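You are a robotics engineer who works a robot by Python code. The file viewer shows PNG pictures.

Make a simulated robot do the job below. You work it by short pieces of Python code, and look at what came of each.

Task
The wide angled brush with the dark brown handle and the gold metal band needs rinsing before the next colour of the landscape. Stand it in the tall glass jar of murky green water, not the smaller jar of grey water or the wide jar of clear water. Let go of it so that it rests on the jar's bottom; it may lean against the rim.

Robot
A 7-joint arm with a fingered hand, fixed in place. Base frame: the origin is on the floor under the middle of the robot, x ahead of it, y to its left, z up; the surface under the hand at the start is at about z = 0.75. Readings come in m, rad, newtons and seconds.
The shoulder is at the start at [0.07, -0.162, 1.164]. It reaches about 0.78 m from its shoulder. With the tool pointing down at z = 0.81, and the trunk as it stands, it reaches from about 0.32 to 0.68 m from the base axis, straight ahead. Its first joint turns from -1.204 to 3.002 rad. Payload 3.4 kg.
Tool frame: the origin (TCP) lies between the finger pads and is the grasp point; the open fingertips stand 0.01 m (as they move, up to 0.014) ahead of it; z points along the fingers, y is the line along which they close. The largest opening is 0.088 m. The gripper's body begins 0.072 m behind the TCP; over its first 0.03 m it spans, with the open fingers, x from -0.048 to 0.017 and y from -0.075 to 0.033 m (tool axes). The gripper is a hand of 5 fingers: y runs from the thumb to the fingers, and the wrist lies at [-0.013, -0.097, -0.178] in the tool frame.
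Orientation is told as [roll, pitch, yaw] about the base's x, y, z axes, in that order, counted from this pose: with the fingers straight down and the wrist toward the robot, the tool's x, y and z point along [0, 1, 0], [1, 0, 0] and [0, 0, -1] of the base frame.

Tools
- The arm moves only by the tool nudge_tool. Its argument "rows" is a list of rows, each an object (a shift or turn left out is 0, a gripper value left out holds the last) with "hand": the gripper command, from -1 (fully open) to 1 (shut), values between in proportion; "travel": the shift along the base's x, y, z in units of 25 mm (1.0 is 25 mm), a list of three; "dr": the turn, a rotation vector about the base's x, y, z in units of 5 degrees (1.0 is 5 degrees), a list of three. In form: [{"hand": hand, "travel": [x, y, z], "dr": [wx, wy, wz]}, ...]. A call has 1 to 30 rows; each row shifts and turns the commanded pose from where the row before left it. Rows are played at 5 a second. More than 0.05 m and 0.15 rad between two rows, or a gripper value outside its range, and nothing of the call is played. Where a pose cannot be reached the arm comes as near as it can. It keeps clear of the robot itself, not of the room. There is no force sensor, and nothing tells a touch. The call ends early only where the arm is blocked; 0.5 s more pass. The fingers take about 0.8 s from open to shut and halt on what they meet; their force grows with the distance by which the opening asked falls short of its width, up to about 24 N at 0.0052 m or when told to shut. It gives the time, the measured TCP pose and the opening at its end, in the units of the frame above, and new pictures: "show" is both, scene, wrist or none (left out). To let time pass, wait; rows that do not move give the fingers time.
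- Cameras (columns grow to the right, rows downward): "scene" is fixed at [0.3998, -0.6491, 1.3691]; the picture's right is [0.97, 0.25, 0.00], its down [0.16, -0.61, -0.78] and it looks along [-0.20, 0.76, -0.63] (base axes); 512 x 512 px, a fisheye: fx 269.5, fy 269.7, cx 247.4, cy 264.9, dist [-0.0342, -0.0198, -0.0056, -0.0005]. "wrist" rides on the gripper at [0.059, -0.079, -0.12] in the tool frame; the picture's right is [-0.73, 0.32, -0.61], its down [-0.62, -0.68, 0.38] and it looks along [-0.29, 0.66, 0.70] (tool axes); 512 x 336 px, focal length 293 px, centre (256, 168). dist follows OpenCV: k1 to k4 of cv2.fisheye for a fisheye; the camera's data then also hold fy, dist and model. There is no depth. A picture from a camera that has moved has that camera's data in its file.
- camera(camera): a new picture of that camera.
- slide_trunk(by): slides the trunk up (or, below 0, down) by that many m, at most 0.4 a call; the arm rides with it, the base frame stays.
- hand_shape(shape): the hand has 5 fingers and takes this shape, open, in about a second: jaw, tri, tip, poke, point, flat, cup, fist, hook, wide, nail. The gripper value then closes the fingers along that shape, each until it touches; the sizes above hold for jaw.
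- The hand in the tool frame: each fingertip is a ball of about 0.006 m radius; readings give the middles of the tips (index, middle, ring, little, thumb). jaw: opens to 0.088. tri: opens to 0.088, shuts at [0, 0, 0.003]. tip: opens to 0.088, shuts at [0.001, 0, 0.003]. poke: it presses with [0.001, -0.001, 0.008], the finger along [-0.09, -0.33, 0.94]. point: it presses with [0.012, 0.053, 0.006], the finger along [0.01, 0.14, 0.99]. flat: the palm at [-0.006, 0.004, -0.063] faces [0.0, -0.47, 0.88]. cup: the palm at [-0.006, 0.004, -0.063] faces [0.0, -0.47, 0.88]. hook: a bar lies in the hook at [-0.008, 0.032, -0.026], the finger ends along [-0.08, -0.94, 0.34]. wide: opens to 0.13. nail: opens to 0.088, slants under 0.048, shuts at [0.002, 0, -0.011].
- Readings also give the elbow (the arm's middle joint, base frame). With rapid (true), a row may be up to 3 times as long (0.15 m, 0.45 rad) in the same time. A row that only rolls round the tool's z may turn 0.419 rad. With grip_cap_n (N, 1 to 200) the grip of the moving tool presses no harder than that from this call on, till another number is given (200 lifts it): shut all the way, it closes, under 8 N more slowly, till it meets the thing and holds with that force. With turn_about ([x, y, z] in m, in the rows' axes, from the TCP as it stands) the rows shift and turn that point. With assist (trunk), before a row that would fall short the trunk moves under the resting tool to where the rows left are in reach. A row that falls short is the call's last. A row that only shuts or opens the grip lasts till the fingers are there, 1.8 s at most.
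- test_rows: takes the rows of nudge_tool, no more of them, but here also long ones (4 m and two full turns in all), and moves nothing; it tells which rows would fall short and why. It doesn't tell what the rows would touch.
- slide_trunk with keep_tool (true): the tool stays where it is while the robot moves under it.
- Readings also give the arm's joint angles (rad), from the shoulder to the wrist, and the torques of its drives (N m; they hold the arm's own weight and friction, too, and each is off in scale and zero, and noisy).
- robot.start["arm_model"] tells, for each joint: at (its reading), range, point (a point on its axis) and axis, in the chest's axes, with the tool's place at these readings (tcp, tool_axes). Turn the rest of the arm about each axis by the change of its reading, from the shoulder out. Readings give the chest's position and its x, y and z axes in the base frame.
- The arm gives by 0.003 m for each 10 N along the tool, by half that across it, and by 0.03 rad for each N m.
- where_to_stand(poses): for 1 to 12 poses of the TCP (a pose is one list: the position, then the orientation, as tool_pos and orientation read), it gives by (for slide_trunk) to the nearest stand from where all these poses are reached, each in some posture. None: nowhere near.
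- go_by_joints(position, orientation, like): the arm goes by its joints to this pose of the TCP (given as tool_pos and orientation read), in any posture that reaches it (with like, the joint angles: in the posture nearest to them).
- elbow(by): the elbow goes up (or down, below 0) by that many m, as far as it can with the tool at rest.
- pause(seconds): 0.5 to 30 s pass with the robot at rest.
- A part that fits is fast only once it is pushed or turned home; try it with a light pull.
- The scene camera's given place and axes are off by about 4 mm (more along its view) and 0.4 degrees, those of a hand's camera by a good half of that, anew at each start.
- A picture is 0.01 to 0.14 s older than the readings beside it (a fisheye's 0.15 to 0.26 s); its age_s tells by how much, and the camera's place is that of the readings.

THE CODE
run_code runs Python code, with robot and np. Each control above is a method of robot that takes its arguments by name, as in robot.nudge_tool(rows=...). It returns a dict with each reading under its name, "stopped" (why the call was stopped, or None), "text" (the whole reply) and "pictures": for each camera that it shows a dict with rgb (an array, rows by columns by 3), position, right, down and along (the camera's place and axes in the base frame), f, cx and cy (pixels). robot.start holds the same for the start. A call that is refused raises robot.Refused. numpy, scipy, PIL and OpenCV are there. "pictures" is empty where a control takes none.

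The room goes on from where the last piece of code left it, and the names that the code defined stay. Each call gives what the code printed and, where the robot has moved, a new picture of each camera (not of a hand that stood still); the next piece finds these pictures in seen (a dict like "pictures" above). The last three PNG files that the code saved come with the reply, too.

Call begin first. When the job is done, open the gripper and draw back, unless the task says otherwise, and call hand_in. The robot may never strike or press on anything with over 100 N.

Request:
begin()

```text
The code runs in /workdir/runs/start0.
clock: 0.0
tool_pos: [0.3081, -0.3363, 1.1337]
orientation: [0.001, 0.001, 0.001]
opening: 0.0878
shape: jaw
fingertips: [[0.0053, 0.0484, 0.0018], [-0.009, 0.0499, 0.0026], [-0.0229, 0.0504, 0.0005], [-0.0357, 0.0485, -0.0157], [-0.0001, -0.0502, 0.0011]]
joint angles: [0.939, 2.094, -0.517, 2.349, -1.311, 1.105, -2.637]
joint torques: [0.17, 6.07, 4.21, -2.96, -0.08, -0.42, 0.1]
elbow: [-0.0347, -0.4375, 1.266]
trunk travel left (down, up): [-0.65, 0.29]
chest position: [-0.001, -0.003, 1.1631]
chest axes: [[1.0, -0.0002, 0.0005], [0.0002, 1.0, 0.0023], [-0.0005, -0.0023, 1.0]]
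at 0 s; pictures: scene, wrist
```

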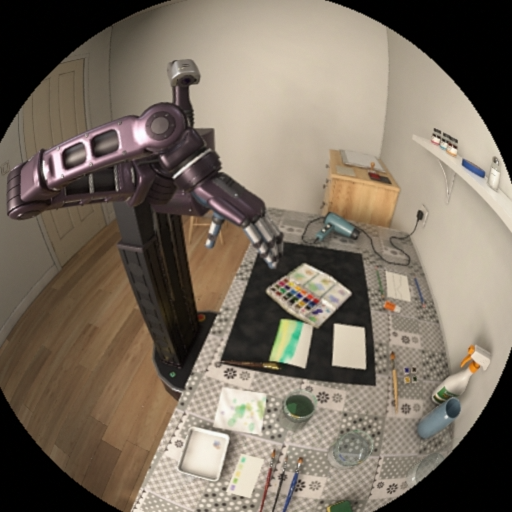

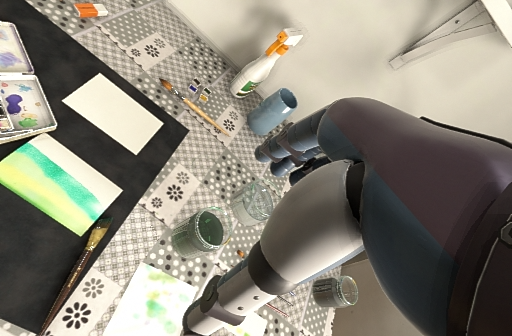

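```python
import cv2, json
from PIL import Image
print(robot.start.keys())
for k,p in robot.start['pictures'].items():
    print(k,{a:(b if a!='rgb' else b.shape) for a,b in p.items()})
print(robot.start['arm_model'])
def save(p,name,crop=None,s=2):
    im=p['rgb'] if isinstance(p,dict) else p
    if crop: im=im[crop[1]:crop[3],crop[0]:crop[2]]
    Image.fromarray(cv2.resize(im,None,fx=s,fy=s,interpolation=cv2.INTER_CUBIC)).save(name)
S0=robot.start['pictures']['scene'];W0=robot.start['pictures']['wrist']
save(S0,'a.png',(150,300,450,512),4)
save(W0,'b.png',None,2.5)
```

```text
dict_keys(['stopped', 'text', 'clock', 'tool_pos', 'orientation', 'opening', 'shape', 'fingertips', 'joint angles', 'joint torques', 'elbow', 'trunk travel left (down, up)', 'chest position', 'chest axes', 'pictures', 'arm_model'])
scene {'position': array([ 0.3998, -0.6491,  1.3691]), 'right': array([0.9681, 0.2504, 0.    ]), 'down': array([ 0.1565, -0.6053, -0.7804]), 'along': array([-0.1954,  0.7556, -0.6252]), 'f': 269.5, 'cx': 247.4, 'cy': 264.9, 'fy': 269.7, 'dist': array([-0.0342, -0.0198, -0.0056, -0.0005]), 'model': 'fisheye', 'age_s': 0.229, 'rgb': (512, 512, 3)}
wrist {'position': array([ 0.2303, -0.2781,  1.254 ]), 'right': array([ 0.3233, -0.7266,  0.6063]), 'down': array([-0.681 , -0.6235, -0.3841]), 'along': array([ 0.657 , -0.2887, -0.6964]), 'f': 293.3, 'cx': 256.0, 'cy': 168.0, 'age_s': 0.039, 'rgb': (336, 512, 3)}
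{'at': [0.93916, 2.09509, -0.51714, 2.34939, -1.31127, 1.10514, -2.63719], 'range': [[-1.15192, 2.96706], [-0.40143, 2.56563], [-2.56563, 2.56563], [0.03491, 2.51327], [-2.86234, 2.86234], [-1.41372, 1.41372], [-3.00197, 3.00197]], 'point': [[0.0706, -0.0924, 0.0002], [0.0706, -0.159, 0.0003], [0.0332, -0.2392, 0.0279], [-0.0297, -0.4333, 0.1051], [0.0541, -0.4197, 0.1294], [0.213, -0.343, 0.149], [0.2461, -0.3431, 0.1051]], 'axis': [[0.0, -1.0, 0.0023], [-0.5909, -0.0018, -0.8068], [-0.4039, -0.865, 0.2978], [-0.315, 0.4371, 0.8425], [0.8951, 0.432, 0.1105], [-0.3859, 0.8746, -0.2934], [0.6015, -0.0026, -0.7989]], 'slides': [False, False, False, False, False, False, False], 'tcp': [0.3098, -0.3309, -0.0289], 'tool_axes': [[0.0001, 1.0, -0.0032], [1.0, -0.0001, -0.0004], [-0.0004, -0.0032, -1.0]]}
at 0 s; pictures: a.png, b.png
```

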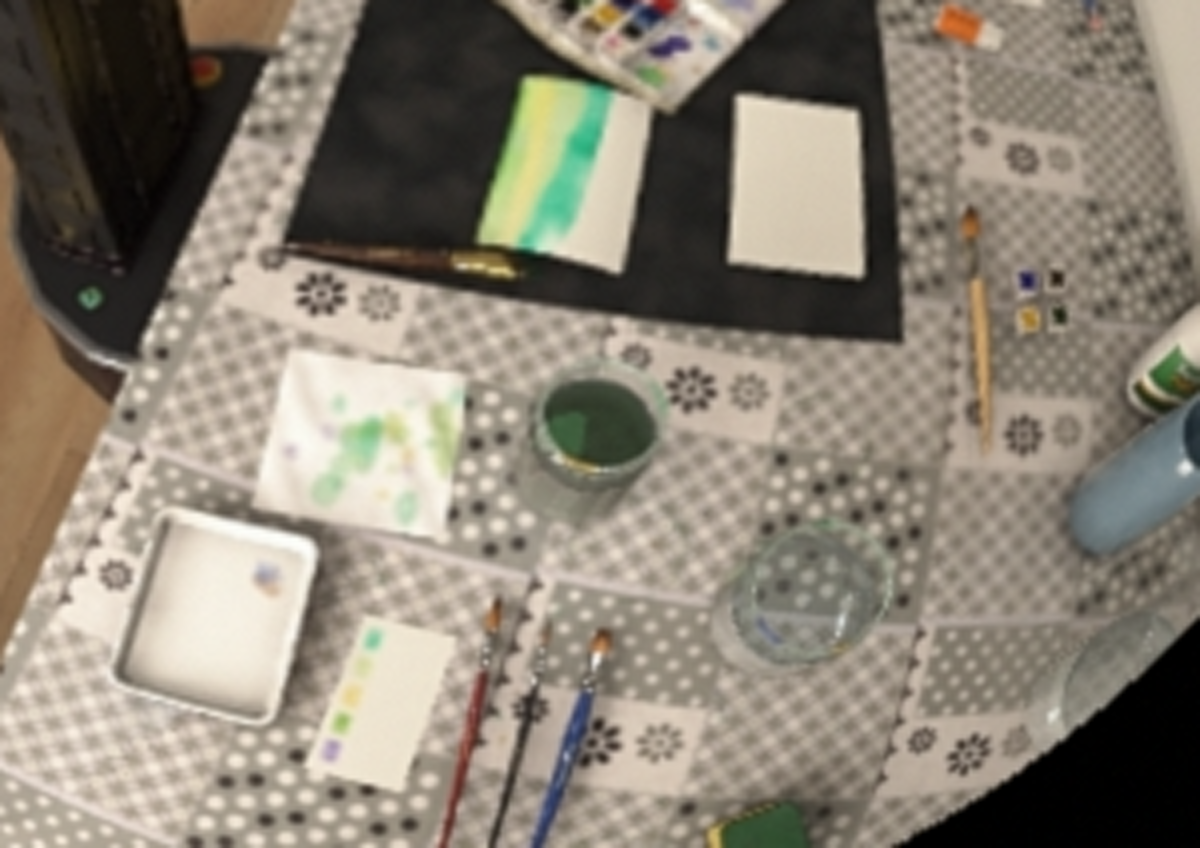

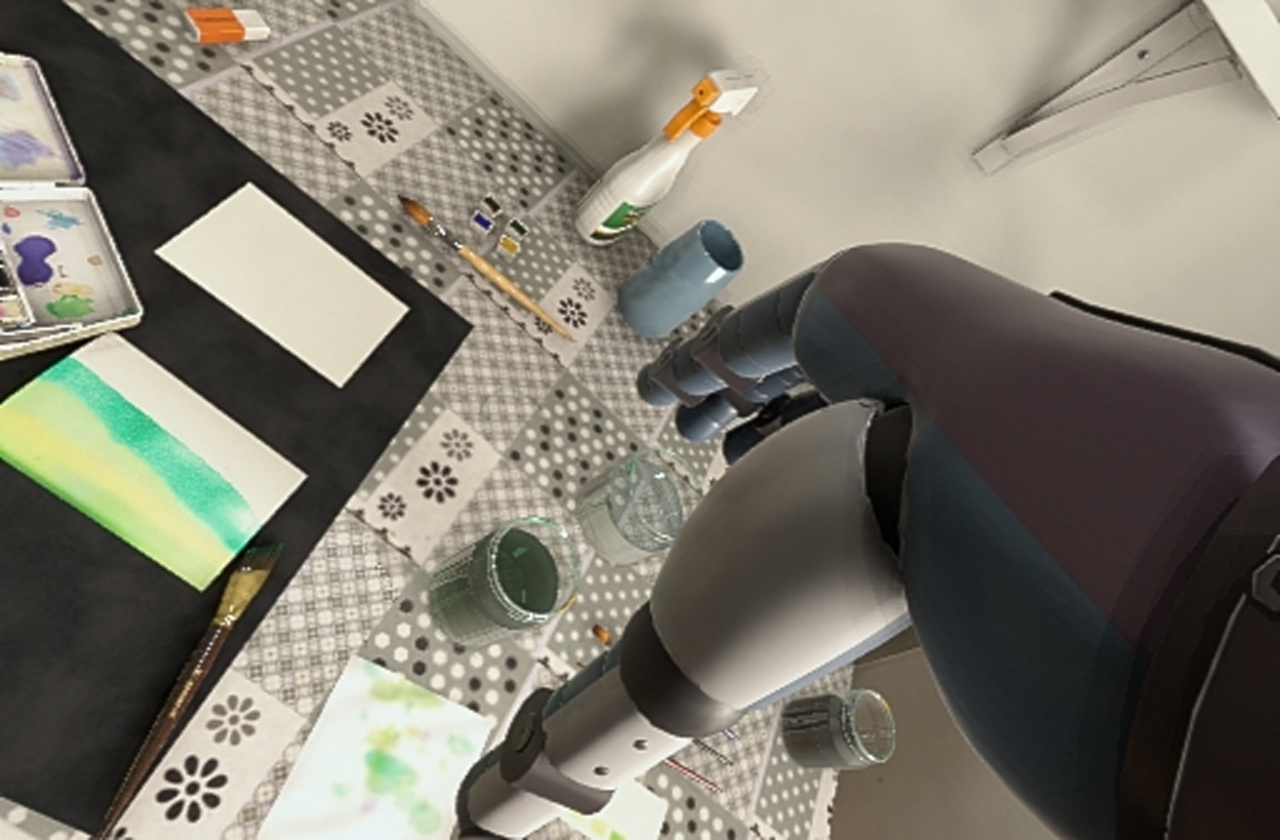

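```python
from scipy.spatial.transform import Rotation as Rot
np.set_printoptions(precision=4,suppress=True)
def ray(p,u,v):
    if p.get('model')=='fisheye':
        K=np.array([[p['f'],0,p['cx']],[0,p['fy'],p['cy']],[0,0,1.]])
        x,y=cv2.fisheye.undistortPoints(np.array([[[u,v]]],float),K,np.array(p['dist']))[0,0]
    else:
        x,y=(u-p['cx'])/p['f'],(v-p['cy'])/p['f']
    d=x*np.array(p['right'])+y*np.array(p['down'])+np.array(p['along'])
    return np.array(p['position']),d/np.linalg.norm(d)
def onz(p,u,v,z=0.75):
    o,d=ray(p,u,v);return o+d*(z-o[2])/d[2]
def proj(p,X):
    X=np.atleast_2d(X)-p['position']
    c=np.stack([X@p['right'],X@p['down'],X@p['along']],1)
    if p.get('model')=='fisheye':
        r=np.hypot(c[:,0],c[:,1]);th=np.arctan2(r,c[:,2]);k=p['dist']
        td=th*(1+k[0]*th**2+k[1]*th**4+k[2]*th**6+k[3]*th**8)
        return np.stack([p['cx']+p['f']*td*c[:,0]/r,p['cy']+p['fy']*td*c[:,1]/r],1)
    return np.stack([p['cx']+p['f']*c[:,0]/c[:,2],p['cy']+p['f']*c[:,1]/c[:,2]],1)
def tri(*obs):
    A=np.zeros((3,3));b=np.zeros(3);rs=[ray(*o) for o in obs]
    for o,d in rs:
        M=np.eye(3)-np.outer(d,d);A+=M;b+=M@o
    X=np.linalg.solve(A,b)
    return X,[round(float(np.linalg.norm(np.cross(X-o,d))),4) for o,d in rs]
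sc=lambda x,y:(S0,150+(x+.5)/4-.5,300+(y+.5)/4-.5)
wr=lambda x,y:(W0,(x+.5)/2.5-.5,(y+.5)/2.5-.5)
for n,a,b in [('mat corner',(902,341),(473,326)),('paper',(864,277),(410,310)),('paper2',(728,263),(341,387)),('paint',(622,272),(307,476)),('paint2',(478,242),(203,590)),('flower',(692,388),(437,482)),('flower2',(321,294),(192,789)),('ferrule start',(453,261),(222,620)),('ferrule end',(515,266),(253,570)),('jar rim',(600,417),(536,572)),('water',(598,424),(524,572))]:
    print(n,tri(sc(*a),wr(*b)),onz(*sc(*a)),onz(*wr(*b)))
print(onz(*sc(283,249),0.755))
```

```text
mat corner (array([ 0.6626, -0.3055,  0.747 ]), [0.0007, 0.0007]) [ 0.6607 -0.3077  0.75  ] [ 0.6609 -0.305   0.75  ]
paper (array([ 0.6324, -0.2572,  0.7476]), [0.0001, 0.0001]) [ 0.6316 -0.2586  0.75  ] [ 0.6303 -0.2574  0.75  ]
paper2 (array([ 0.5328, -0.2584,  0.7485]), [0.0009, 0.0009]) [ 0.5317 -0.2601  0.75  ] [ 0.5328 -0.258   0.75  ]
paint (array([ 0.4601, -0.2806,  0.7522]), [0.0, 0.0]) [ 0.4603 -0.2793  0.75  ] [ 0.4611 -0.2806  0.75  ]
paint2 (array([ 0.3633, -0.2779,  0.7545]), [0.0007, 0.0007]) [ 0.3624 -0.2756  0.75  ] [ 0.3651 -0.2776  0.75  ]
flower (array([ 0.5174, -0.3567,  0.7482]), [0.0007, 0.0007]) [ 0.5165 -0.358   0.75  ] [ 0.517  -0.3561  0.75  ]
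flower2 (array([ 0.2756, -0.3411,  0.7537]), [0.0014, 0.0014]) [ 0.2736 -0.3398  0.75  ] [ 0.2771 -0.3409  0.75  ]
ferrule start (array([ 0.3522, -0.2978,  0.759 ]), [0.0023, 0.0023]) [ 0.3496 -0.2939  0.75  ] [ 0.3565 -0.2971  0.75  ]
ferrule end (array([ 0.3893, -0.292 ,  0.7549]), [0.0008, 0.0008]) [ 0.3899 -0.2887  0.75  ] [ 0.3902 -0.2925  0.75  ]
jar rim (array([ 0.4529, -0.427 ,  0.845 ]), [0.0005, 0.0005]) [ 0.4619 -0.3872  0.75  ] [ 0.5052 -0.4614  0.75  ]
water (array([ 0.4546, -0.4249,  0.8309]), [0.0013, 0.0013]) [ 0.4615 -0.3922  0.75  ] [ 0.499  -0.4524  0.75  ]
[ 0.2409 -0.3162  0.755 ]
at 0 s; pictures: none, as the robot has not moved
```

```python
R0=np.array([[0,1,0],[1,0,0],[0,0,-1.]]).T
def Rof(o): return Rot.from_euler('xyz',o).as_matrix()@R0
def oof(R): return Rot.from_matrix(R@R0.T).as_euler('xyz')
AM=robot.start['arm_model']
at=np.array(AM['at']);rng=np.array(AM['range']);PT=np.array(AM['point']);AX=np.array(AM['axis']);AX/=np.linalg.norm(AX,axis=1)[:,None]
TA=np.array(AM['tool_axes']).T
def fk(q,ch=np.array([-0.001,-0.003,1.1631])):
    R=np.eye(3);t=np.zeros(3);pts=[]
    for i in range(7):
        pts.append(R@PT[i]+t+ch)
        Ri=Rot.from_rotvec(AX[i]*(q[i]-at[i])).as_matrix()
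        t=t+R@(PT[i]-Ri@PT[i]);R=R@Ri
    return R@np.array(AM['tcp'])+t+ch,R@TA,np.array(pts)
from scipy.optimize import least_squares
def ik(p,R,q0,dz=0,w=0.003):
    ch=np.array([-0.001,-0.003,1.1631+dz]);mid=rng.mean(1);hw=(rng[:,1]-rng[:,0])/2
    def f(q):
        a,b,_=fk(q,ch);return np.r_[(a-p)*5,Rot.from_matrix(b@R.T).as_rotvec(),w*((q-mid)/hw)**3]
    r=least_squares(f,np.clip(q0,rng[:,0]+.01,rng[:,1]-.01),bounds=(rng[:,0],rng[:,1]))
    return r.x,np.linalg.norm(r.fun[:6]),fk(r.x,ch)[2]
for yaw in (98,-82):
  for dz in (0,0.1,0.2):
    q,e,pts=ik(np.array([0.28,-0.31,0.755]),Rof([0,0,np.radians(yaw)]),at,dz)
    print('grasp',yaw,dz,q.round(2),round(e,3),pts[3],pts[5])
def Rins(az,up=1):
    a=np.array([np.cos(az),np.sin(az),0]);x=np.array([0,0,up*1.]);n=np.cross(a,x)
    y=0.6*a+0.8*n;z=0.8*a-0.6*n
    return np.stack([x,y,z],1)
for up in (1,-1):
 for az in (-60,-30,0,30,60):
  for dz in (-0.1,0,0.1):
    R=Rins(np.radians(az),up);assert np.linalg.det(R)>0
    q,e,pts=ik(np.array([0.453,-0.427,0.92]),R,at,dz)
    print('ins',up,az,dz,q.round(2),round(e,3),pts[3],pts[5])
```

```text
grasp 98 0 [ 1.32  1.24 -2.57  1.61 -2.86 -0.57 -3.  ] 0.42 [ 0.1755 -0.4492  1.1125] [ 0.2576 -0.4194  0.8648]
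grasp 98 0.1 [ 1.15  1.01 -2.57  1.36 -2.86 -0.61 -2.98] 0.149 [ 0.2224 -0.4152  1.1695] [ 0.2822 -0.4131  0.9138]
grasp 98 0.2 [ 0.82  0.71 -2.47  0.8  -2.86 -0.82 -2.87] 0.0 [ 0.2336 -0.3506  1.1795] [ 0.306  -0.4042  0.9328]
grasp -82 0 [ 1.49  0.98 -2.57  2.22 -2.47  1.41 -0.08] 0.078 [ 0.2519 -0.4102  1.1253] [ 0.2637 -0.2303  0.9342]
grasp -82 0.1 [ 1.12  0.8  -2.44  1.89 -2.57  1.37  0.03] 0.0 [ 0.2667 -0.3704  1.1449] [ 0.254  -0.2159  0.9329]
grasp -82 0.2 [ 0.77  0.66 -2.21  1.41 -2.64  1.2  -0.08] 0.0 [ 0.2371 -0.334   1.1669] [ 0.254  -0.2159  0.9329]
ins 1 -60 -0.1 [ 2.24  1.42 -2.57  2.14 -2.86  1.41  0.31] 0.504 [ 0.1323 -0.4652  1.0834] [ 0.3414 -0.3322  0.9966]
ins 1 -60 0 [ 1.8   1.11 -2.57  1.89 -2.86  1.41  0.8 ] 0.518 [ 0.2232 -0.4314  1.1749] [ 0.3693 -0.3198  0.9874]
ins 1 -60 0.1 [ 1.34  0.78 -2.57  1.46 -2.86  1.41  1.2 ] 0.442 [ 0.2884 -0.3684  1.187 ] [ 0.3732 -0.3097  0.9455]
ins 1 -30 -0.1 [ 2.86  2.57 -2.54  2.15 -2.86  0.65 -1.17] 0.169 [ 0.0214 -0.3444  0.8172] [ 0.2547 -0.3899  0.9288]
ins 1 -30 0 [ 2.69  2.57 -2.57  1.99 -2.83  0.39 -1.18] 0.32 [-0.0184 -0.3439  0.928 ] [ 0.2321 -0.4145  0.9636]
ins 1 -30 0.1 [-0.23  0.83 -0.34  1.55 -1.27 -0.88 -2.48] 0.0 [ 0.0461 -0.385   1.0489] [ 0.2649 -0.3521  0.9073]
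ins 1 0 -0.1 [ 0.44  1.74 -1.21  1.9  -1.35 -0.81 -1.8 ] 0.0 [ 0.0672 -0.4709  1.0928] [ 0.2526 -0.4562  0.9073]
ins 1 0 0 [-0.05  1.47 -0.83  1.65 -1.51 -0.88 -1.77] 0.0 [ 0.0859 -0.4672  1.11  ] [ 0.2526 -0.4562  0.9073]
ins 1 0 0.1 [ 0.01  1.13 -0.83  1.25 -1.85 -0.87 -1.59] 0.0 [ 0.0903 -0.4323  1.1124] [ 0.2526 -0.4563  0.9073]
ins 1 30 -0.1 [ 2.97  2.25 -2.57  1.45 -0.87  0.97 -2.9 ] 0.044 [ 0.0612 -0.4118  0.8795] [ 0.2843 -0.5469  0.9108]
ins 1 30 0 [ 0.18  0.53  0.83  1.17 -1.4   1.41 -3.  ] 0.046 [ 0.1334 -0.3357  0.9143] [ 0.2902 -0.5464  0.9153]
ins 1 30 0.1 [ 0.14  0.42  0.87  1.12 -1.57  1.37 -3.  ] 0.275 [ 0.1268 -0.3091  0.9963] [ 0.2769 -0.5217  0.9608]
ins 1 60 -0.1 [ 0.22  1.05  0.16  1.06 -0.69  1.41 -3.  ] 0.205 [ 0.1292 -0.4327  0.924 ] [ 0.3451 -0.5823  0.9248]
ins 1 60 0 [ 0.14  0.86  0.32  1.04 -0.96  1.41 -3.  ] 0.347 [ 0.1242 -0.4022  0.9747] [ 0.3298 -0.5639  0.9516]
ins 1 60 0.1 [ 0.13  0.7   0.42  0.98 -1.23  1.41 -3.  ] 0.528 [ 0.1249 -0.3715  1.0413] [ 0.3166 -0.544   0.9913]
ins -1 -60 -0.1 [-0.81  2.57 -0.    2.08 -2.56  1.41 -1.96] 0.272 [ 0.2777 -0.3299  1.2208] [ 0.3801 -0.2742  0.9854]
ins -1 -60 0 [-1.15  2.57  0.08  1.9  -2.59  1.41 -1.83] 0.322 [ 0.319  -0.3281  1.2437] [ 0.3883 -0.279   0.9952]
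ins -1 -60 0.1 [ 1.42  0.69 -2.57  1.42 -2.78  1.41 -2.04] 0.392 [ 0.3117 -0.3461  1.2019] [ 0.4172 -0.2826  0.9698]
ins -1 -30 -0.1 [-0.76  2.57 -0.09  2.23 -2.86  1.41 -1.92] 0.296 [ 0.2681 -0.3321  1.2305] [ 0.3416 -0.2744  0.9851]
ins -1 -30 0 [-1.12  2.57  0.01  2.01 -2.86  1.41 -1.82] 0.38 [ 0.3157 -0.3298  1.2501] [ 0.3588 -0.2811  0.9956]
ins -1 -30 0.1 [ 1.48  0.71 -2.57  1.58 -2.86  1.41 -2.15] 0.544 [ 0.3105 -0.3525  1.2186] [ 0.4037 -0.2624  0.9902]
ins -1 0 -0.1 [ 0.7   1.85 -0.94  2.18 -2.86  0.41 -3.  ] 0.473 [ 0.0422 -0.4653  1.1228] [ 0.2829 -0.3944  1.0454]
ins -1 0 0 [ 0.41  1.7  -0.82  2.03 -2.86  0.38 -3.  ] 0.648 [ 0.0797 -0.471   1.1897] [ 0.309  -0.4045  1.0803]
ins -1 0 0.1 [-1.15  1.66  0.56  1.82 -2.86  0.26 -3.  ] 0.799 [ 0.1172 -0.4686  1.259 ] [ 0.3298 -0.421   1.1122]
ins -1 30 -0.1 [ 0.69  1.82 -1.04  1.72 -2.86 -0.59 -3.  ] 0.538 [ 0.0484 -0.4676  1.113 ] [ 0.2923 -0.5117  1.0261]
ins -1 30 0 [ 0.22  1.63 -0.74  1.49 -2.86 -0.71 -3.  ] 0.702 [ 0.0906 -0.4716  1.1666] [ 0.3143 -0.5309  1.0423]
ins -1 30 0.1 [-1.15  1.67  0.47  1.46 -2.86 -0.57 -3.  ] 0.856 [ 0.1207 -0.468   1.2591] [ 0.3247 -0.5127  1.0998]
ins -1 60 -0.1 [ 1.81  1.47 -2.2   1.11 -2.86 -1.41 -3.  ] 0.53 [ 0.1265 -0.467   1.0606] [ 0.3435 -0.5905  0.979 ]
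ins -1 60 0 [ 1.04  1.34 -1.58  0.93 -2.86 -1.41 -3.  ] 0.689 [ 0.1548 -0.4562  1.1135] [ 0.3505 -0.586   0.9959]
ins -1 60 0.1 [ 0.85  1.13 -1.54  0.66 -2.86 -1.41 -3.  ] 0.823 [ 0.1892 -0.4292  1.1606] [ 0.3571 -0.5733  1.0191]
at 0 s; pictures: none, as the robot has not moved
```

```python
def rodr(a,t):
    K=np.array([[0,-a[2],a[1]],[a[2],0,-a[0]],[-a[1],a[0],0]]);return np.eye(3)+np.sin(t)*K+(1-np.cos(t))*K@K
def fk(q,ch=np.array([-0.001,-0.003,1.1631])):
    R=np.eye(3);t=np.zeros(3);pts=[]
    for i in range(7):
        pts.append(R@PT[i]+t+ch)
        Ri=rodr(AX[i],q[i]-at[i])
        t=t+R@(PT[i]-Ri@PT[i]);R=R@Ri
    return R@np.array(AM['tcp'])+t+ch,R@TA,np.array(pts)
rs=np.random.RandomState(0)
def multi(p,R,dz,n=10):
    out=[]
    for i in range(n):
        q0=np.r_[rs.uniform([-.3,.5,-1.5,.8],[1,1.8,1,2]),rs.uniform([-2.5,-1,-2.8],[2.5,1,2.8])]
        q,e,pts=ik(p,R,q0,dz,w=0.01)
        if e<0.003 and not any(np.abs(q-o[0]).max()<0.3 for o in out): out.append((q,pts))
    return out
import time;t=time.time()
for yaw in (98,-82):
  for dz in (0,0.12):
    for q,pts in multi(np.array([0.28,-0.31,0.755]),Rof([0,0,np.radians(yaw)]),dz,8): print('grasp',yaw,dz,q.round(2),pts[3].round(2))
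for up in (1,-1):
 for az in (-30,0,30):
  for dz in (0,):
    for q,pts in multi(np.array([0.453,-0.427,0.92]),Rins(np.radians(az),up),dz,8): print('ins',up,az,dz,q.round(2),pts[3].round(2))
print(time.time()-t)
```

```text
grasp 98 0 [ 0.52  1.41 -1.25  1.76 -1.06  0.88  1.32] [ 0.11 -0.46  1.1 ]
grasp 98 0 [ 0.25  1.39 -0.94  1.76  2.02 -0.94 -1.79] [ 0.11 -0.46  1.09]
grasp 98 0.12 [ 0.44  1.11 -1.34  1.31 -0.97  0.83  1.03] [ 0.15 -0.43  1.14]
grasp 98 0.12 [ 0.2   1.05 -0.94  1.31  1.94 -0.96 -2.02] [ 0.12 -0.42  1.12]
grasp 98 0.12 [ 1.17  0.24  2.56  1.31  1.58  1.26 -0.31] [ 0.33 -0.25  1.14]
grasp -82 0 [-0.14 -0.39  0.54  2.25 -0.69 -1.41  0.69] [ 0.05 -0.06  0.87]
grasp -82 0 [-0.14 -0.39  0.53  2.25  2.45  1.41 -2.45] [ 0.05 -0.06  0.87]
grasp -82 0.12 [-0.28 -0.15  0.33  1.8  -0.64 -1.22  1.21] [ 0.01 -0.13  0.98]
grasp -82 0.12 [-0.27 -0.16  0.35  1.81  2.49  1.21 -1.95] [ 0.01 -0.12  0.98]
grasp -82 0.12 [ 1.05  0.78 -2.39  1.81 -2.59  1.34  0.  ] [ 0.26 -0.37  1.15]
ins 1 -30 0 [-0.41  0.73  0.13  1.93  2.22  0.67  0.09] [ 0.01 -0.37  0.94]
ins 1 -30 0 [-0.33  1.17 -0.33  1.93 -0.9  -1.09 -2.64] [ 0.05 -0.44  1.03]
ins 1 -30 0 [-0.16  0.13  0.6   1.93  0.2  -0.29  1.57] [ 0.04 -0.22  0.86]
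ins 1 0 0 [-0.53  1.01  0.16  1.65  0.98  0.36  1.62] [ 0.01 -0.43  1.01]
ins 1 0 0 [-0.13  0.35  0.74  1.65 -1.48  0.7  -2.81] [ 0.05 -0.29  0.88]
ins 1 0 0 [-0.14  1.46 -0.73  1.65  1.62  0.87  1.37] [ 0.08 -0.47  1.11]
ins 1 0 0 [-0.05  1.47 -0.83  1.65 -1.51 -0.88 -1.77] [ 0.09 -0.47  1.11]
ins 1 0 0 [-0.13  0.35  0.74  1.65  1.67 -0.69  0.33] [ 0.05 -0.29  0.88]
ins 1 30 0 [ 0.62  1.35 -1.43  1.09 -2.39 -1.12 -0.91] [ 0.13 -0.46  1.09]
ins 1 30 0 [ 0.27  1.31 -0.92  1.09  0.55  1.05  2.33] [ 0.11 -0.45  1.07]
ins 1 30 0 [ 0.01  0.76  0.44  1.09  2.28 -1.16 -0.08] [ 0.1  -0.38  0.95]
ins -1 -30 0 [-0.22  0.41  0.2   2.03 -0.66 -0.6  -0.52] [ 0.04 -0.29  0.88]
ins -1 -30 0 [-0.19  0.32  0.27  2.03  2.57  0.54  2.46] [ 0.04 -0.27  0.87]
ins -1 0 0 [-0.01  1.51 -0.85  1.91 -1.3  -0.92  1.08] [ 0.09 -0.47  1.12]
ins -1 0 0 [-0.01  1.51 -0.86  1.91  1.84  0.92 -2.06] [ 0.09 -0.47  1.12]
ins -1 0 0 [-0.47  0.73  0.33  1.91  2.67 -0.01  2.83] [-0.01 -0.38  0.95]
ins -1 0 0 [-0.47  0.73  0.33  1.91 -0.66  0.01 -0.11] [-0.01 -0.38  0.95]
ins -1 0 0 [-0.5   0.8   0.29  1.91 -1.62 -0.08  0.89] [-0.01 -0.39  0.97]
ins -1 30 0 [-0.13  0.56  0.68  1.51  2.01 -1.14 -2.94] [ 0.06 -0.34  0.91]
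ins -1 30 0 [-0.02  1.51 -0.8   1.51  0.85  0.95 -1.12] [ 0.09 -0.47  1.12]
ins -1 30 0 [-0.38  0.88  0.38  1.51 -0.52  0.82 -0.16] [ 0.02 -0.41  0.98]
ins -1 30 0 [ 0.29  1.52 -1.14  1.51 -2.26 -0.97  2.  ] [ 0.09 -0.47  1.13]
7.761900901794434
at 0 s; pictures: none, as the robot has not moved
```

```python
qA=np.array([0.52,1.41,-1.25,1.76,-1.06,0.88,1.32])
tp=np.array([0.31,-0.34,0.98])
q,e,pts=ik(tp,Rof([0,0,np.radians(98)]),qA,0,w=0.01);print(q,e)
for s in np.linspace(0,1,9):
    p,R,pts=fk(at+(q-at)*s);print(p,pts[3],pts[5],p+R@[0.059,-0.079,-0.12])
def show(r):
    print({k:r[k] for k in ('stopped','clock','tool_pos','orientation','opening','joint angles','elbow','trunk travel left (down, up)')})
r=robot.go_by_joints(position=tp.tolist(),orientation=[0,0,float(np.radians(98))],like=q.tolist());print(r['text'])
```

```text
[-0.1376  2.0789 -0.3801  1.896  -0.4295  1.094   1.1609] 7.547360463857276e-05
[ 0.3088 -0.3339  1.1342] [-0.0307 -0.4363  1.2682] [ 0.212  -0.346   1.3121] [ 0.2299 -0.2745  1.254 ]
[ 0.3143 -0.3159  1.1204] [-0.0155 -0.4363  1.2808] [ 0.2338 -0.3567  1.3021] [ 0.2772 -0.2812  1.2671]
[ 0.3257 -0.3057  1.1093] [ 0.0012 -0.4364  1.2911] [ 0.2546 -0.3675  1.289 ] [ 0.3246 -0.31    1.2646]
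[ 0.3397 -0.3052  1.0955] [ 0.0191 -0.4364  1.2991] [ 0.274  -0.3784  1.273 ] [ 0.3589 -0.3534  1.2419]
[ 0.3506 -0.313   1.0758] [ 0.038  -0.4365  1.3046] [ 0.2914 -0.3895  1.2542] [ 0.3698 -0.3992  1.2036]
[ 0.3533 -0.3251  1.0505] [ 0.0574 -0.4366  1.3075] [ 0.3066 -0.4006  1.233 ] [ 0.3553 -0.4348  1.1604]
[ 0.3457 -0.3362  1.0231] [ 0.0769 -0.4366  1.3077] [ 0.3193 -0.4117  1.2096] [ 0.3227 -0.4514  1.1247]
[ 0.3294 -0.3419  0.9984] [ 0.0963 -0.4367  1.3052] [ 0.3291 -0.4229  1.1844] [ 0.2865 -0.447   1.1044]
[ 0.31 -0.34  0.98] [ 0.1152 -0.4368  1.3002] [ 0.3359 -0.4341  1.1578] [ 0.2626 -0.4264  1.1   ]
clock: 4.3
tool_pos: [0.3115, -0.3413, 0.9786]
orientation: [-0.002, -0.001, 1.71]
opening: 0.0878
shape: jaw
fingertips: [[0.0053, 0.0484, 0.0018], [-0.009, 0.0499, 0.0026], [-0.0229, 0.0504, 0.0005], [-0.0357, 0.0485, -0.0157], [-0.0001, -0.0502, 0.0011]]
joint angles: [-0.141, 2.087, -0.384, 1.899, -0.421, 1.087, 1.154]
joint torques: [4.92, 10.83, 3.76, -1.73, 0.49, 0.24, 0.1]
elbow: [0.1175, -0.439, 1.3029]
trunk travel left (down, up): [-0.65, 0.29]
chest position: [0.0009, -0.0025, 1.1647]
chest axes: [[1.0, 0.0, -0.0001], [0.0, 1.0, 0.0025], [0.0001, -0.0025, 1.0]]
at 4 s; pictures: scene, wrist
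```

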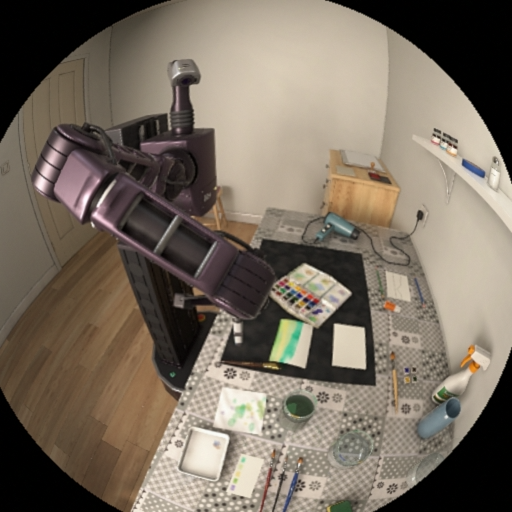

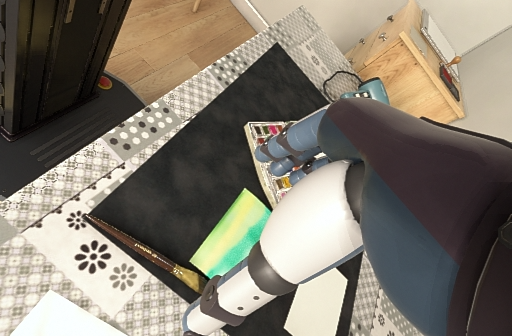

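```python
W1=seen['wrist']
cur=r
def rows_to(p,R,hand=None,step=0.02,astep=0.07,frm=None):
    p0,Rr=frm if frm is not None else (np.array(cur['tool_pos']),Rof(cur['orientation']))
    d=np.array(p)-p0; w=Rot.from_matrix(R@Rr.T).as_rotvec()
    n=int(max(1,np.ceil(np.linalg.norm(d)/step),np.ceil(np.linalg.norm(w)/astep)))
    row={'travel':(d/n/0.025).tolist(),'dr':(np.degrees(w)/n/5).tolist()}
    if hand is not None: row['hand']=hand
    return [dict(row) for _ in range(n)]
def go(p,R,hand=None,step=0.02,astep=0.07,**kw):
    global cur
    rows=rows_to(p,R,hand,step,astep)
    for i in range(0,len(rows),30):
        cur=robot.nudge_tool(rows=rows[i:i+30],**kw)
        if cur['stopped']: print('STOPPED',cur['text']);break
    show(cur);return cur
cur=robot.hand_shape(shape='nail');print(cur['text'])
RG=Rof([0,0,np.radians(98)])
go([0.30,-0.35,0.87],RG,show='both')
W2=cur['pictures']['wrist']
save(W2,'b.png',None,2.5)
```

```text
clock: 5.2
tool_pos: [0.3105, -0.3411, 0.9781]
orientation: [-0.002, -0.001, 1.71]
opening: 0.0859
shape: nail
fingertips: [[0.0006, 0.0476, 0.0019], [-0.0079, -0.0039, -0.0362], [-0.0209, -0.0073, -0.0418], [-0.0308, -0.0082, -0.0488], [-0.0001, -0.0502, 0.0011]]
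joint angles: [-0.14, 2.089, -0.384, 1.901, -0.421, 1.086, 1.154]
joint torques: [5.11, 11.06, 3.92, -1.96, 0.46, 0.28, 0.1]
elbow: [0.1129, -0.4367, 1.3021]
trunk travel left (down, up): [-0.65, 0.29]
chest position: [0.0009, -0.0024, 1.1647]
chest axes: [[1.0, 0.0, -0.0001], [0.0, 1.0, 0.0024], [0.0001, -0.0024, 1.0]]
{'stopped': None, 'clock': 7.5, 'tool_pos': [0.2972, -0.3499, 0.8719], 'orientation': [0.0, -0.001, 1.71], 'opening': 0.0859, 'joint angles': [-0.452, 1.878, -0.271, 1.831, -0.592, 0.927, 1.098], 'elbow': [0.1342, -0.4592, 1.229], 'trunk travel left (down, up)': [-0.65, 0.29]}
at 7 s; pictures: scene, wrist, b.png
```

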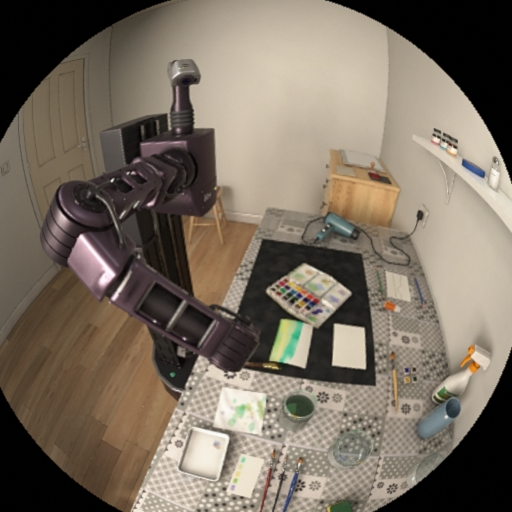

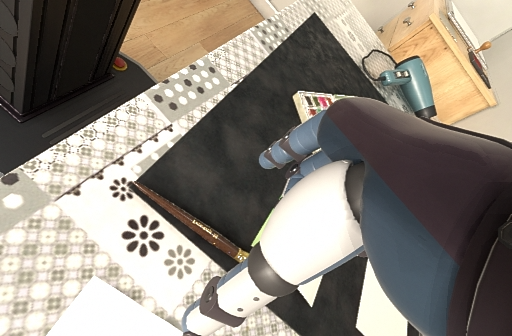

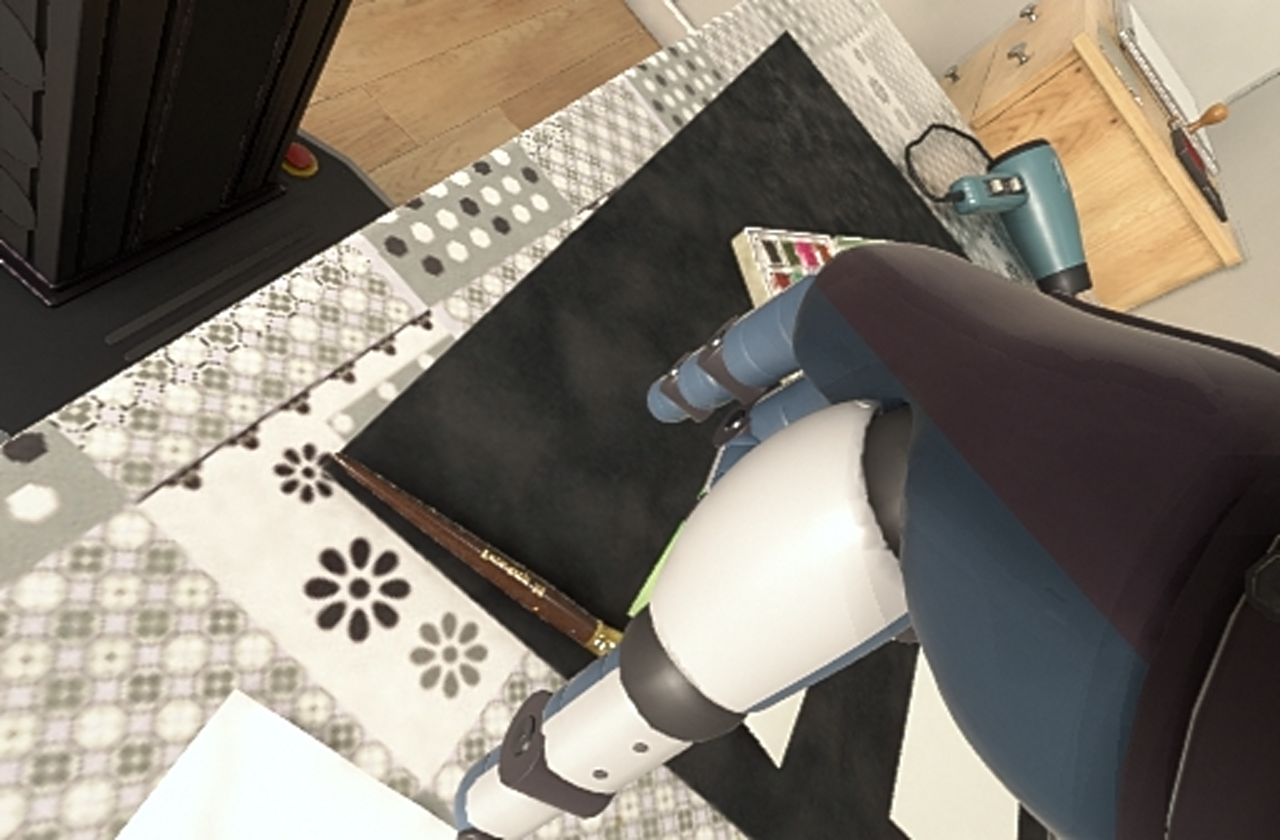

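```python
save(W1,'a.png',(50,190,230,330),6)
save(W2,'b.png',(100,160,280,300),6)
save(W0,'c.png',(20,190,260,336),5)
```

```text
at 7 s; pictures: a.png, b.png, c.png
```

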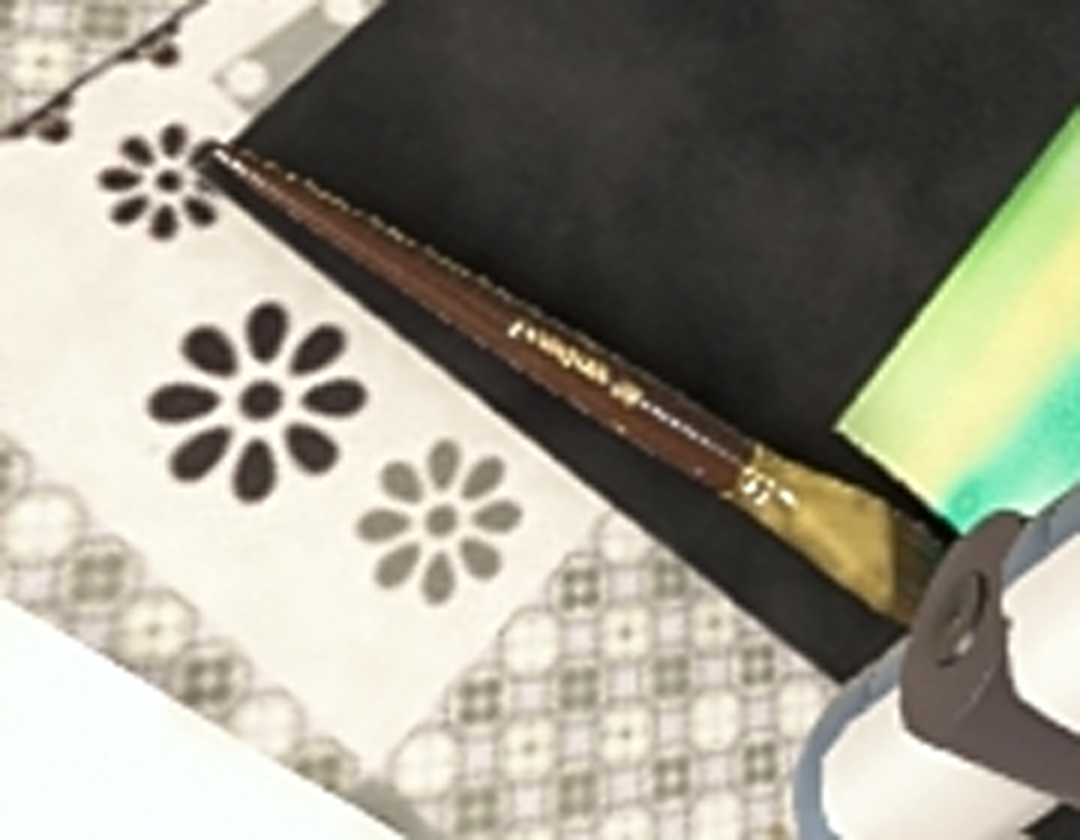

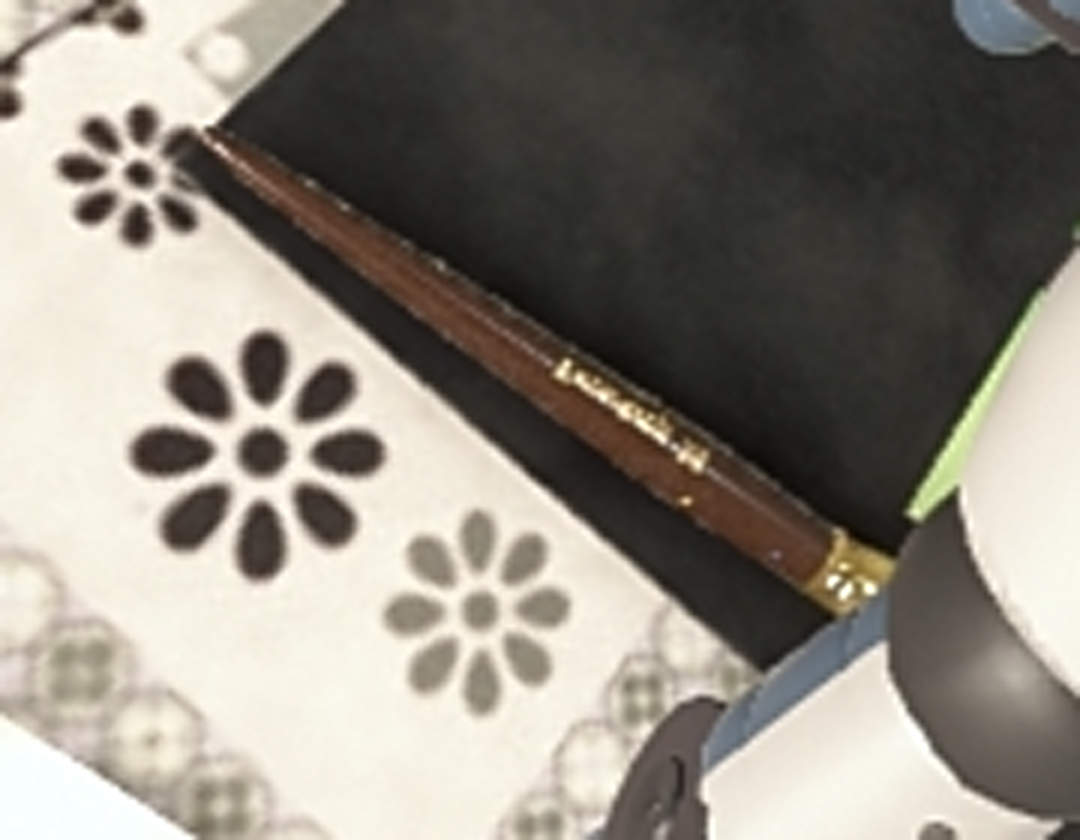

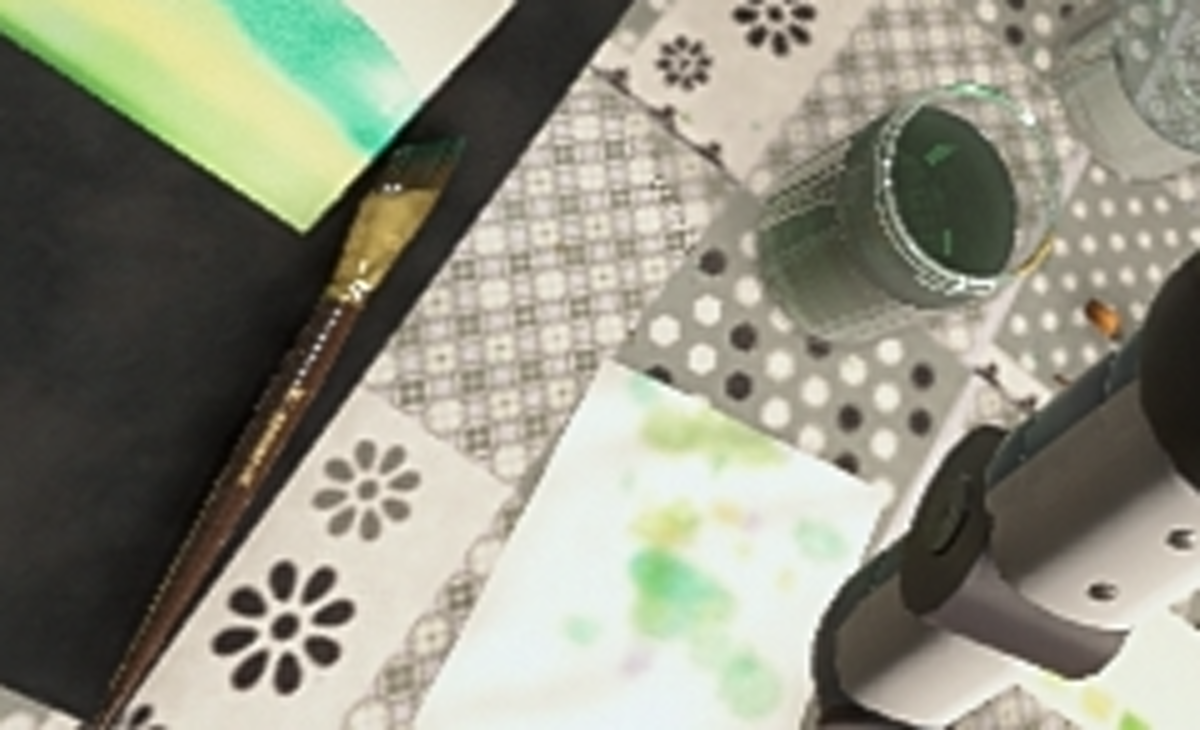

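```python
def cr(p,x0,y0,s): return lambda x,y:(p,x0+(x+.5)/s-.5,y0+(y+.5)/s-.5)
a=cr(W1,50,190,6);b=cr(W2,100,160,6);c=cr(W0,20,190,5)
print('flower big',tri(a(260,400),b(264,452)),tri(a(260,400),b(264,452),c(285,626)))
print('flower grey',tri(a(441,521),b(481,610)),tri(a(441,521),b(481,610),c(368,489)))
print('flower sm',tri(a(168,180),b(140,174)))
print('end',tri(a(212,149),b(200,129)),onz(*a(212,149),.757),onz(*b(200,129),.757))
print('fer',tri(a(742,470),b(823,560)),tri(a(742,470),b(823,560),c(343,300)))
print('paper',tri(a(835,430),b(910,518),c(303,236)))
for n,o in [('fer end L',c(365,195)),('fer end R',c(440,190)),('tipL',c(400,143)),('tipR',c(465,138)),('ferL',a(892,505)),('ferR',a(893,615))]: print(n,onz(*o,.756))
for u,d in [((310,178),(292,205)),((440,260),(412,305)),((600,365),(565,422)),((835,530),(803,590))]:
    p1=onz(*b(*u),.757);p2=onz(*b(*d),.757)
    r1=ray(*b(*u))[1];r2=ray(*b(*d))[1]
    print((p1+p2)/2,np.linalg.norm(r1-r2)*np.linalg.norm(p1-W2['position']))
# rim
def fitc(obs,x0):
    def f(x): return [np.linalg.norm(onz(*o,x[2])[:2]-x[:2])-x[3] for o in obs]
    r=least_squares(f,x0);return r.x,r.fun
rim=[c(960,84),c(1030,110),c(1062,190),c(1045,255),c(975,295),c(905,250),c(878,180),c(895,115),sc(600,358),sc(668,410),sc(600,477),sc(535,420),sc(650,375),sc(553,377),sc(553,460),sc(648,458)]
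print(fitc(rim,[.453,-.427,.85,.033]))
```

```text
flower big (array([ 0.2747, -0.3429,  0.747 ]), [0.0005, 0.0005]) (array([ 0.276 , -0.3417,  0.7436]), [0.0017, 0.0005, 0.0022])
flower grey (array([ 0.3124, -0.3395,  0.7479]), [0.0005, 0.0005]) (array([ 0.3143, -0.3379,  0.7432]), [0.0016, 0.0004, 0.002])
flower sm (array([ 0.2359, -0.3244,  0.7438]), [0.0005, 0.0005])
end (array([ 0.2375, -0.3195,  0.756 ]), [0.0003, 0.0003]) [ 0.2372 -0.3198  0.757 ] [ 0.2379 -0.3201  0.757 ]
fer (array([ 0.3494, -0.3015,  0.7572]), [0.0008, 0.0008]) (array([ 0.3523, -0.2985,  0.751 ]), [0.0019, 0.0003, 0.0016])
paper (array([ 0.3639, -0.278 ,  0.7462]), [0.0012, 0.0008, 0.0005])
fer end L [ 0.3806 -0.2838  0.756 ]
fer end R [ 0.3938 -0.3001  0.756 ]
tipL [ 0.3992 -0.2818  0.756 ]
tipR [ 0.4115 -0.296   0.756 ]
ferL [ 0.379  -0.2859  0.756 ]
ferR [ 0.392  -0.3023  0.756 ]
[ 0.2534 -0.3166  0.757 ] 0.004427470755984488
[ 0.2749 -0.3137  0.757 ] 0.007430207117045797
[ 0.3031 -0.3094  0.757 ] 0.00968794150560955
[ 0.3495 -0.3024  0.757 ] 0.010338294713360197
(array([ 0.4548, -0.4263,  0.8459,  0.0347]), array([ 0.0007,  0.0022, -0.0007, -0.0022, -0.0012, -0.0021, -0.0004,
        0.0011, -0.0002, -0.0013,  0.0011,  0.0016, -0.0005,  0.0006,
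        0.0025, -0.0013]))
at 7 s; pictures: none, as the robot has not moved
```

```python
RG=Rof([0,0,np.radians(99)])
go([0.281,-0.313,0.80],RG,hand=0.55,show='both')
cur=robot.nudge_tool(rows=[{}]*3,show='both');print(cur['text'])
W3=cur['pictures']['wrist']
save(W3,'b.png',None,2.5)
```

```text
{'stopped': None, 'clock': 8.9, 'tool_pos': [0.2827, -0.312, 0.8003], 'orientation': [0.004, -0.004, 1.727], 'opening': 0.0235, 'joint angles': [-1.012, 1.854, 0.119, 1.859, -0.648, 0.705, 1.086], 'elbow': [0.1613, -0.4563, 1.1881], 'trunk travel left (down, up)': [-0.65, 0.29]}
clock: 9.7
tool_pos: [0.2825, -0.3121, 0.8005]
orientation: [0.002, -0.004, 1.727]
opening: 0.0204
shape: nail
fingertips: [[0.0021, 0.0164, -0.0115], [-0.007, -0.003, -0.0393], [-0.0214, -0.0058, -0.0465], [-0.0317, -0.0071, -0.0516], [0.0022, -0.0174, -0.0123]]
joint angles: [-1.011, 1.852, 0.117, 1.859, -0.648, 0.707, 1.086]
joint torques: [5.59, 5.76, 3.26, -0.57, 0.37, 0.32, 0.09]
elbow: [0.1616, -0.457, 1.1867]
joints allow a turn about the tool's z of: [2.269, -0.698]
trunk travel left (down, up): [-0.65, 0.29]
chest position: [0.001, -0.0024, 1.1647]
chest axes: [[1.0, 0.0, -0.0001], [0.0, 1.0, 0.0024], [0.0001, -0.0024, 1.0]]
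at 10 s; pictures: scene, wrist, b.png
```

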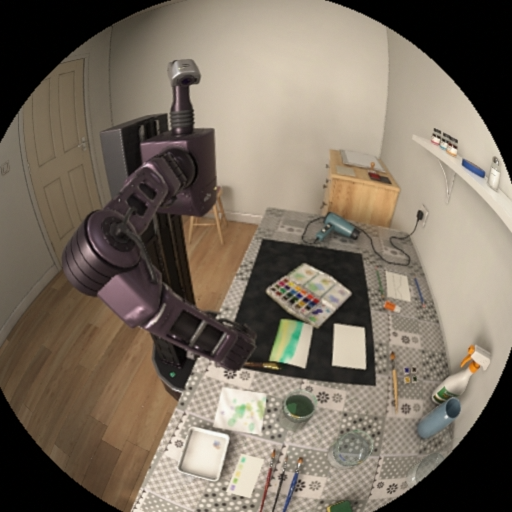

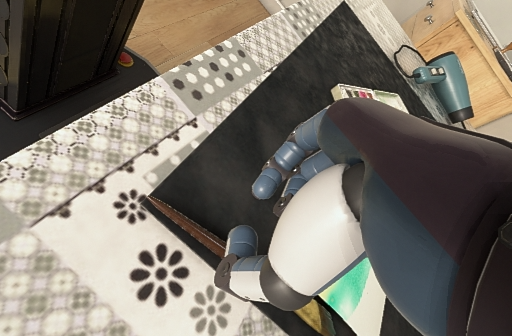

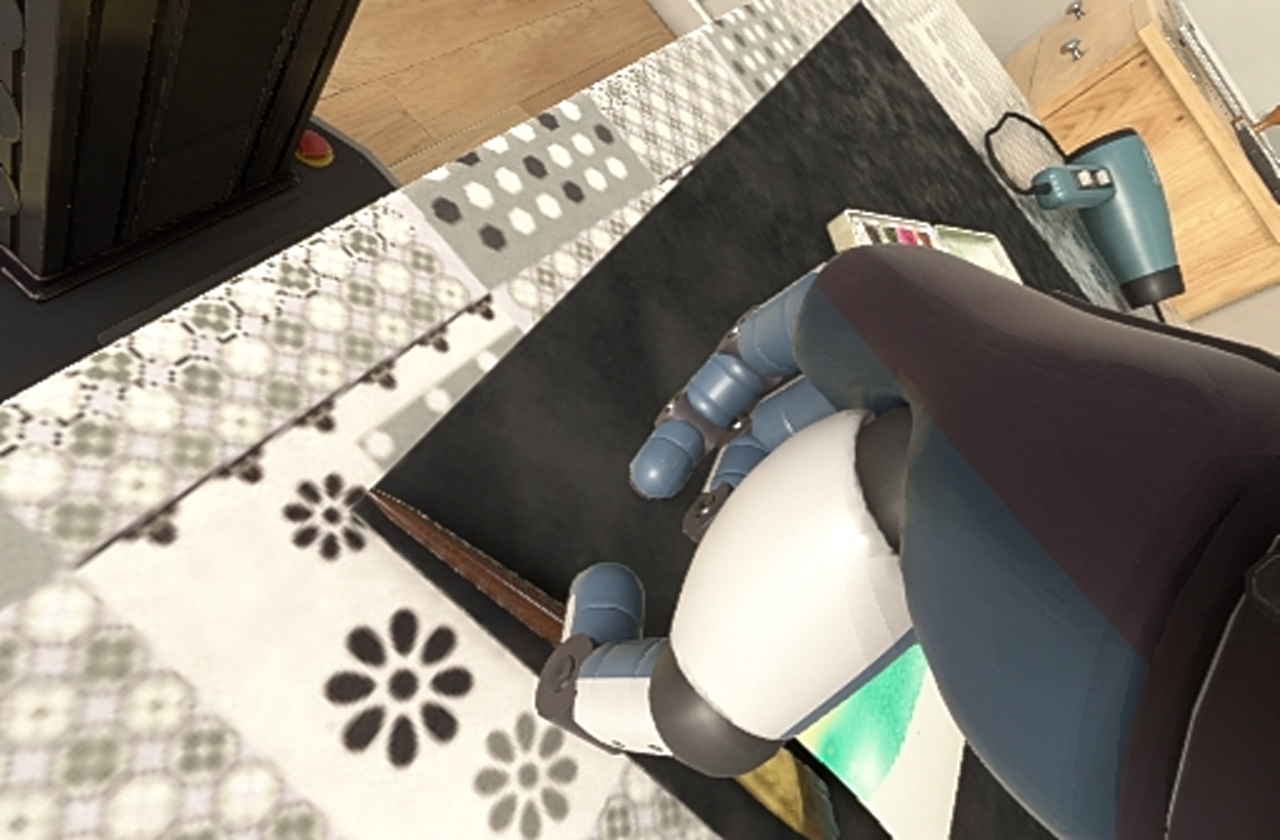

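```python
d=cr(W3,0,0,2.5)
print('flower big',tri(a(260,400),b(264,452),d(403,683)),tri(b(264,452),d(403,683)))
print('flower grey',tri(a(441,521),b(481,610),d(528,774)),tri(b(481,610),d(528,774)))
print('flower sm',tri(a(168,180),b(140,174),d(331,514)),tri(b(140,174),d(331,514)))
print('end',tri(a(212,149),b(200,129),d(368,491)),tri(b(200,129),d(368,491)))
def tips(r): return np.array(r['tool_pos'])+np.array(r['fingertips'])@Rof(r['orientation']).T
print(tips(cur)); print((proj(W3,tips(cur))+.5)*2.5)
cur=robot.elbow(by=-0.06);print(cur['text'])
```

```text
flower big (array([ 0.2747, -0.3424,  0.7461]), [0.0005, 0.0007, 0.0003]) (array([ 0.276 , -0.3399,  0.7392]), [0.0002, 0.0002])
flower grey (array([ 0.3124, -0.3393,  0.7477]), [0.0004, 0.0006, 0.0003]) (array([ 0.3138, -0.338 ,  0.7442]), [0.0003, 0.0003])
flower sm (array([ 0.2357, -0.3243,  0.7443]), [0.0003, 0.0007, 0.0006]) (array([ 0.2351, -0.3137,  0.721 ]), [0.0002, 0.0002])
end (array([ 0.2375, -0.3197,  0.7568]), [0.0002, 0.0005, 0.0003]) (array([ 0.2373, -0.3149,  0.7473]), [0.0002, 0.0002])
[[ 0.2779 -0.2963  0.8121]
 [ 0.29   -0.3141  0.8398]
 [ 0.3047 -0.3147  0.8469]
 [ 0.3151 -0.3144  0.852 ]
 [ 0.2831 -0.3297  0.8127]]
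[[675.1147 472.2752]
 [783.0204 531.7705]
 [868.7614 582.396 ]
 [932.4158 616.4177]
 [622.9468 605.9115]]
clock: 10.5
tool_pos: [0.2822, -0.3123, 0.8005]
orientation: [0.004, -0.004, 1.726]
opening: 0.0204
shape: nail
fingertips: [[0.0021, 0.0164, -0.0115], [-0.007, -0.003, -0.0393], [-0.0214, -0.0058, -0.0465], [-0.0317, -0.0071, -0.0516], [0.0022, -0.0174, -0.0123]]
joint angles: [-1.049, 1.768, 0.237, 1.864, -0.791, 0.775, 1.201]
joint torques: [4.81, 5.86, 3.65, -0.29, 0.4, 0.24, 0.11]
elbow: [0.1428, -0.4617, 1.1713]
out of reach, approached as far as the arm can: row 1
trunk travel left (down, up): [-0.65, 0.29]
chest position: [-0.0, -0.0031, 1.1625]
chest axes: [[1.0, 0.0, 0.0001], [0.0, 1.0, 0.0025], [-0.0001, -0.0025, 1.0]]
at 10 s; pictures: scene, wrist
```

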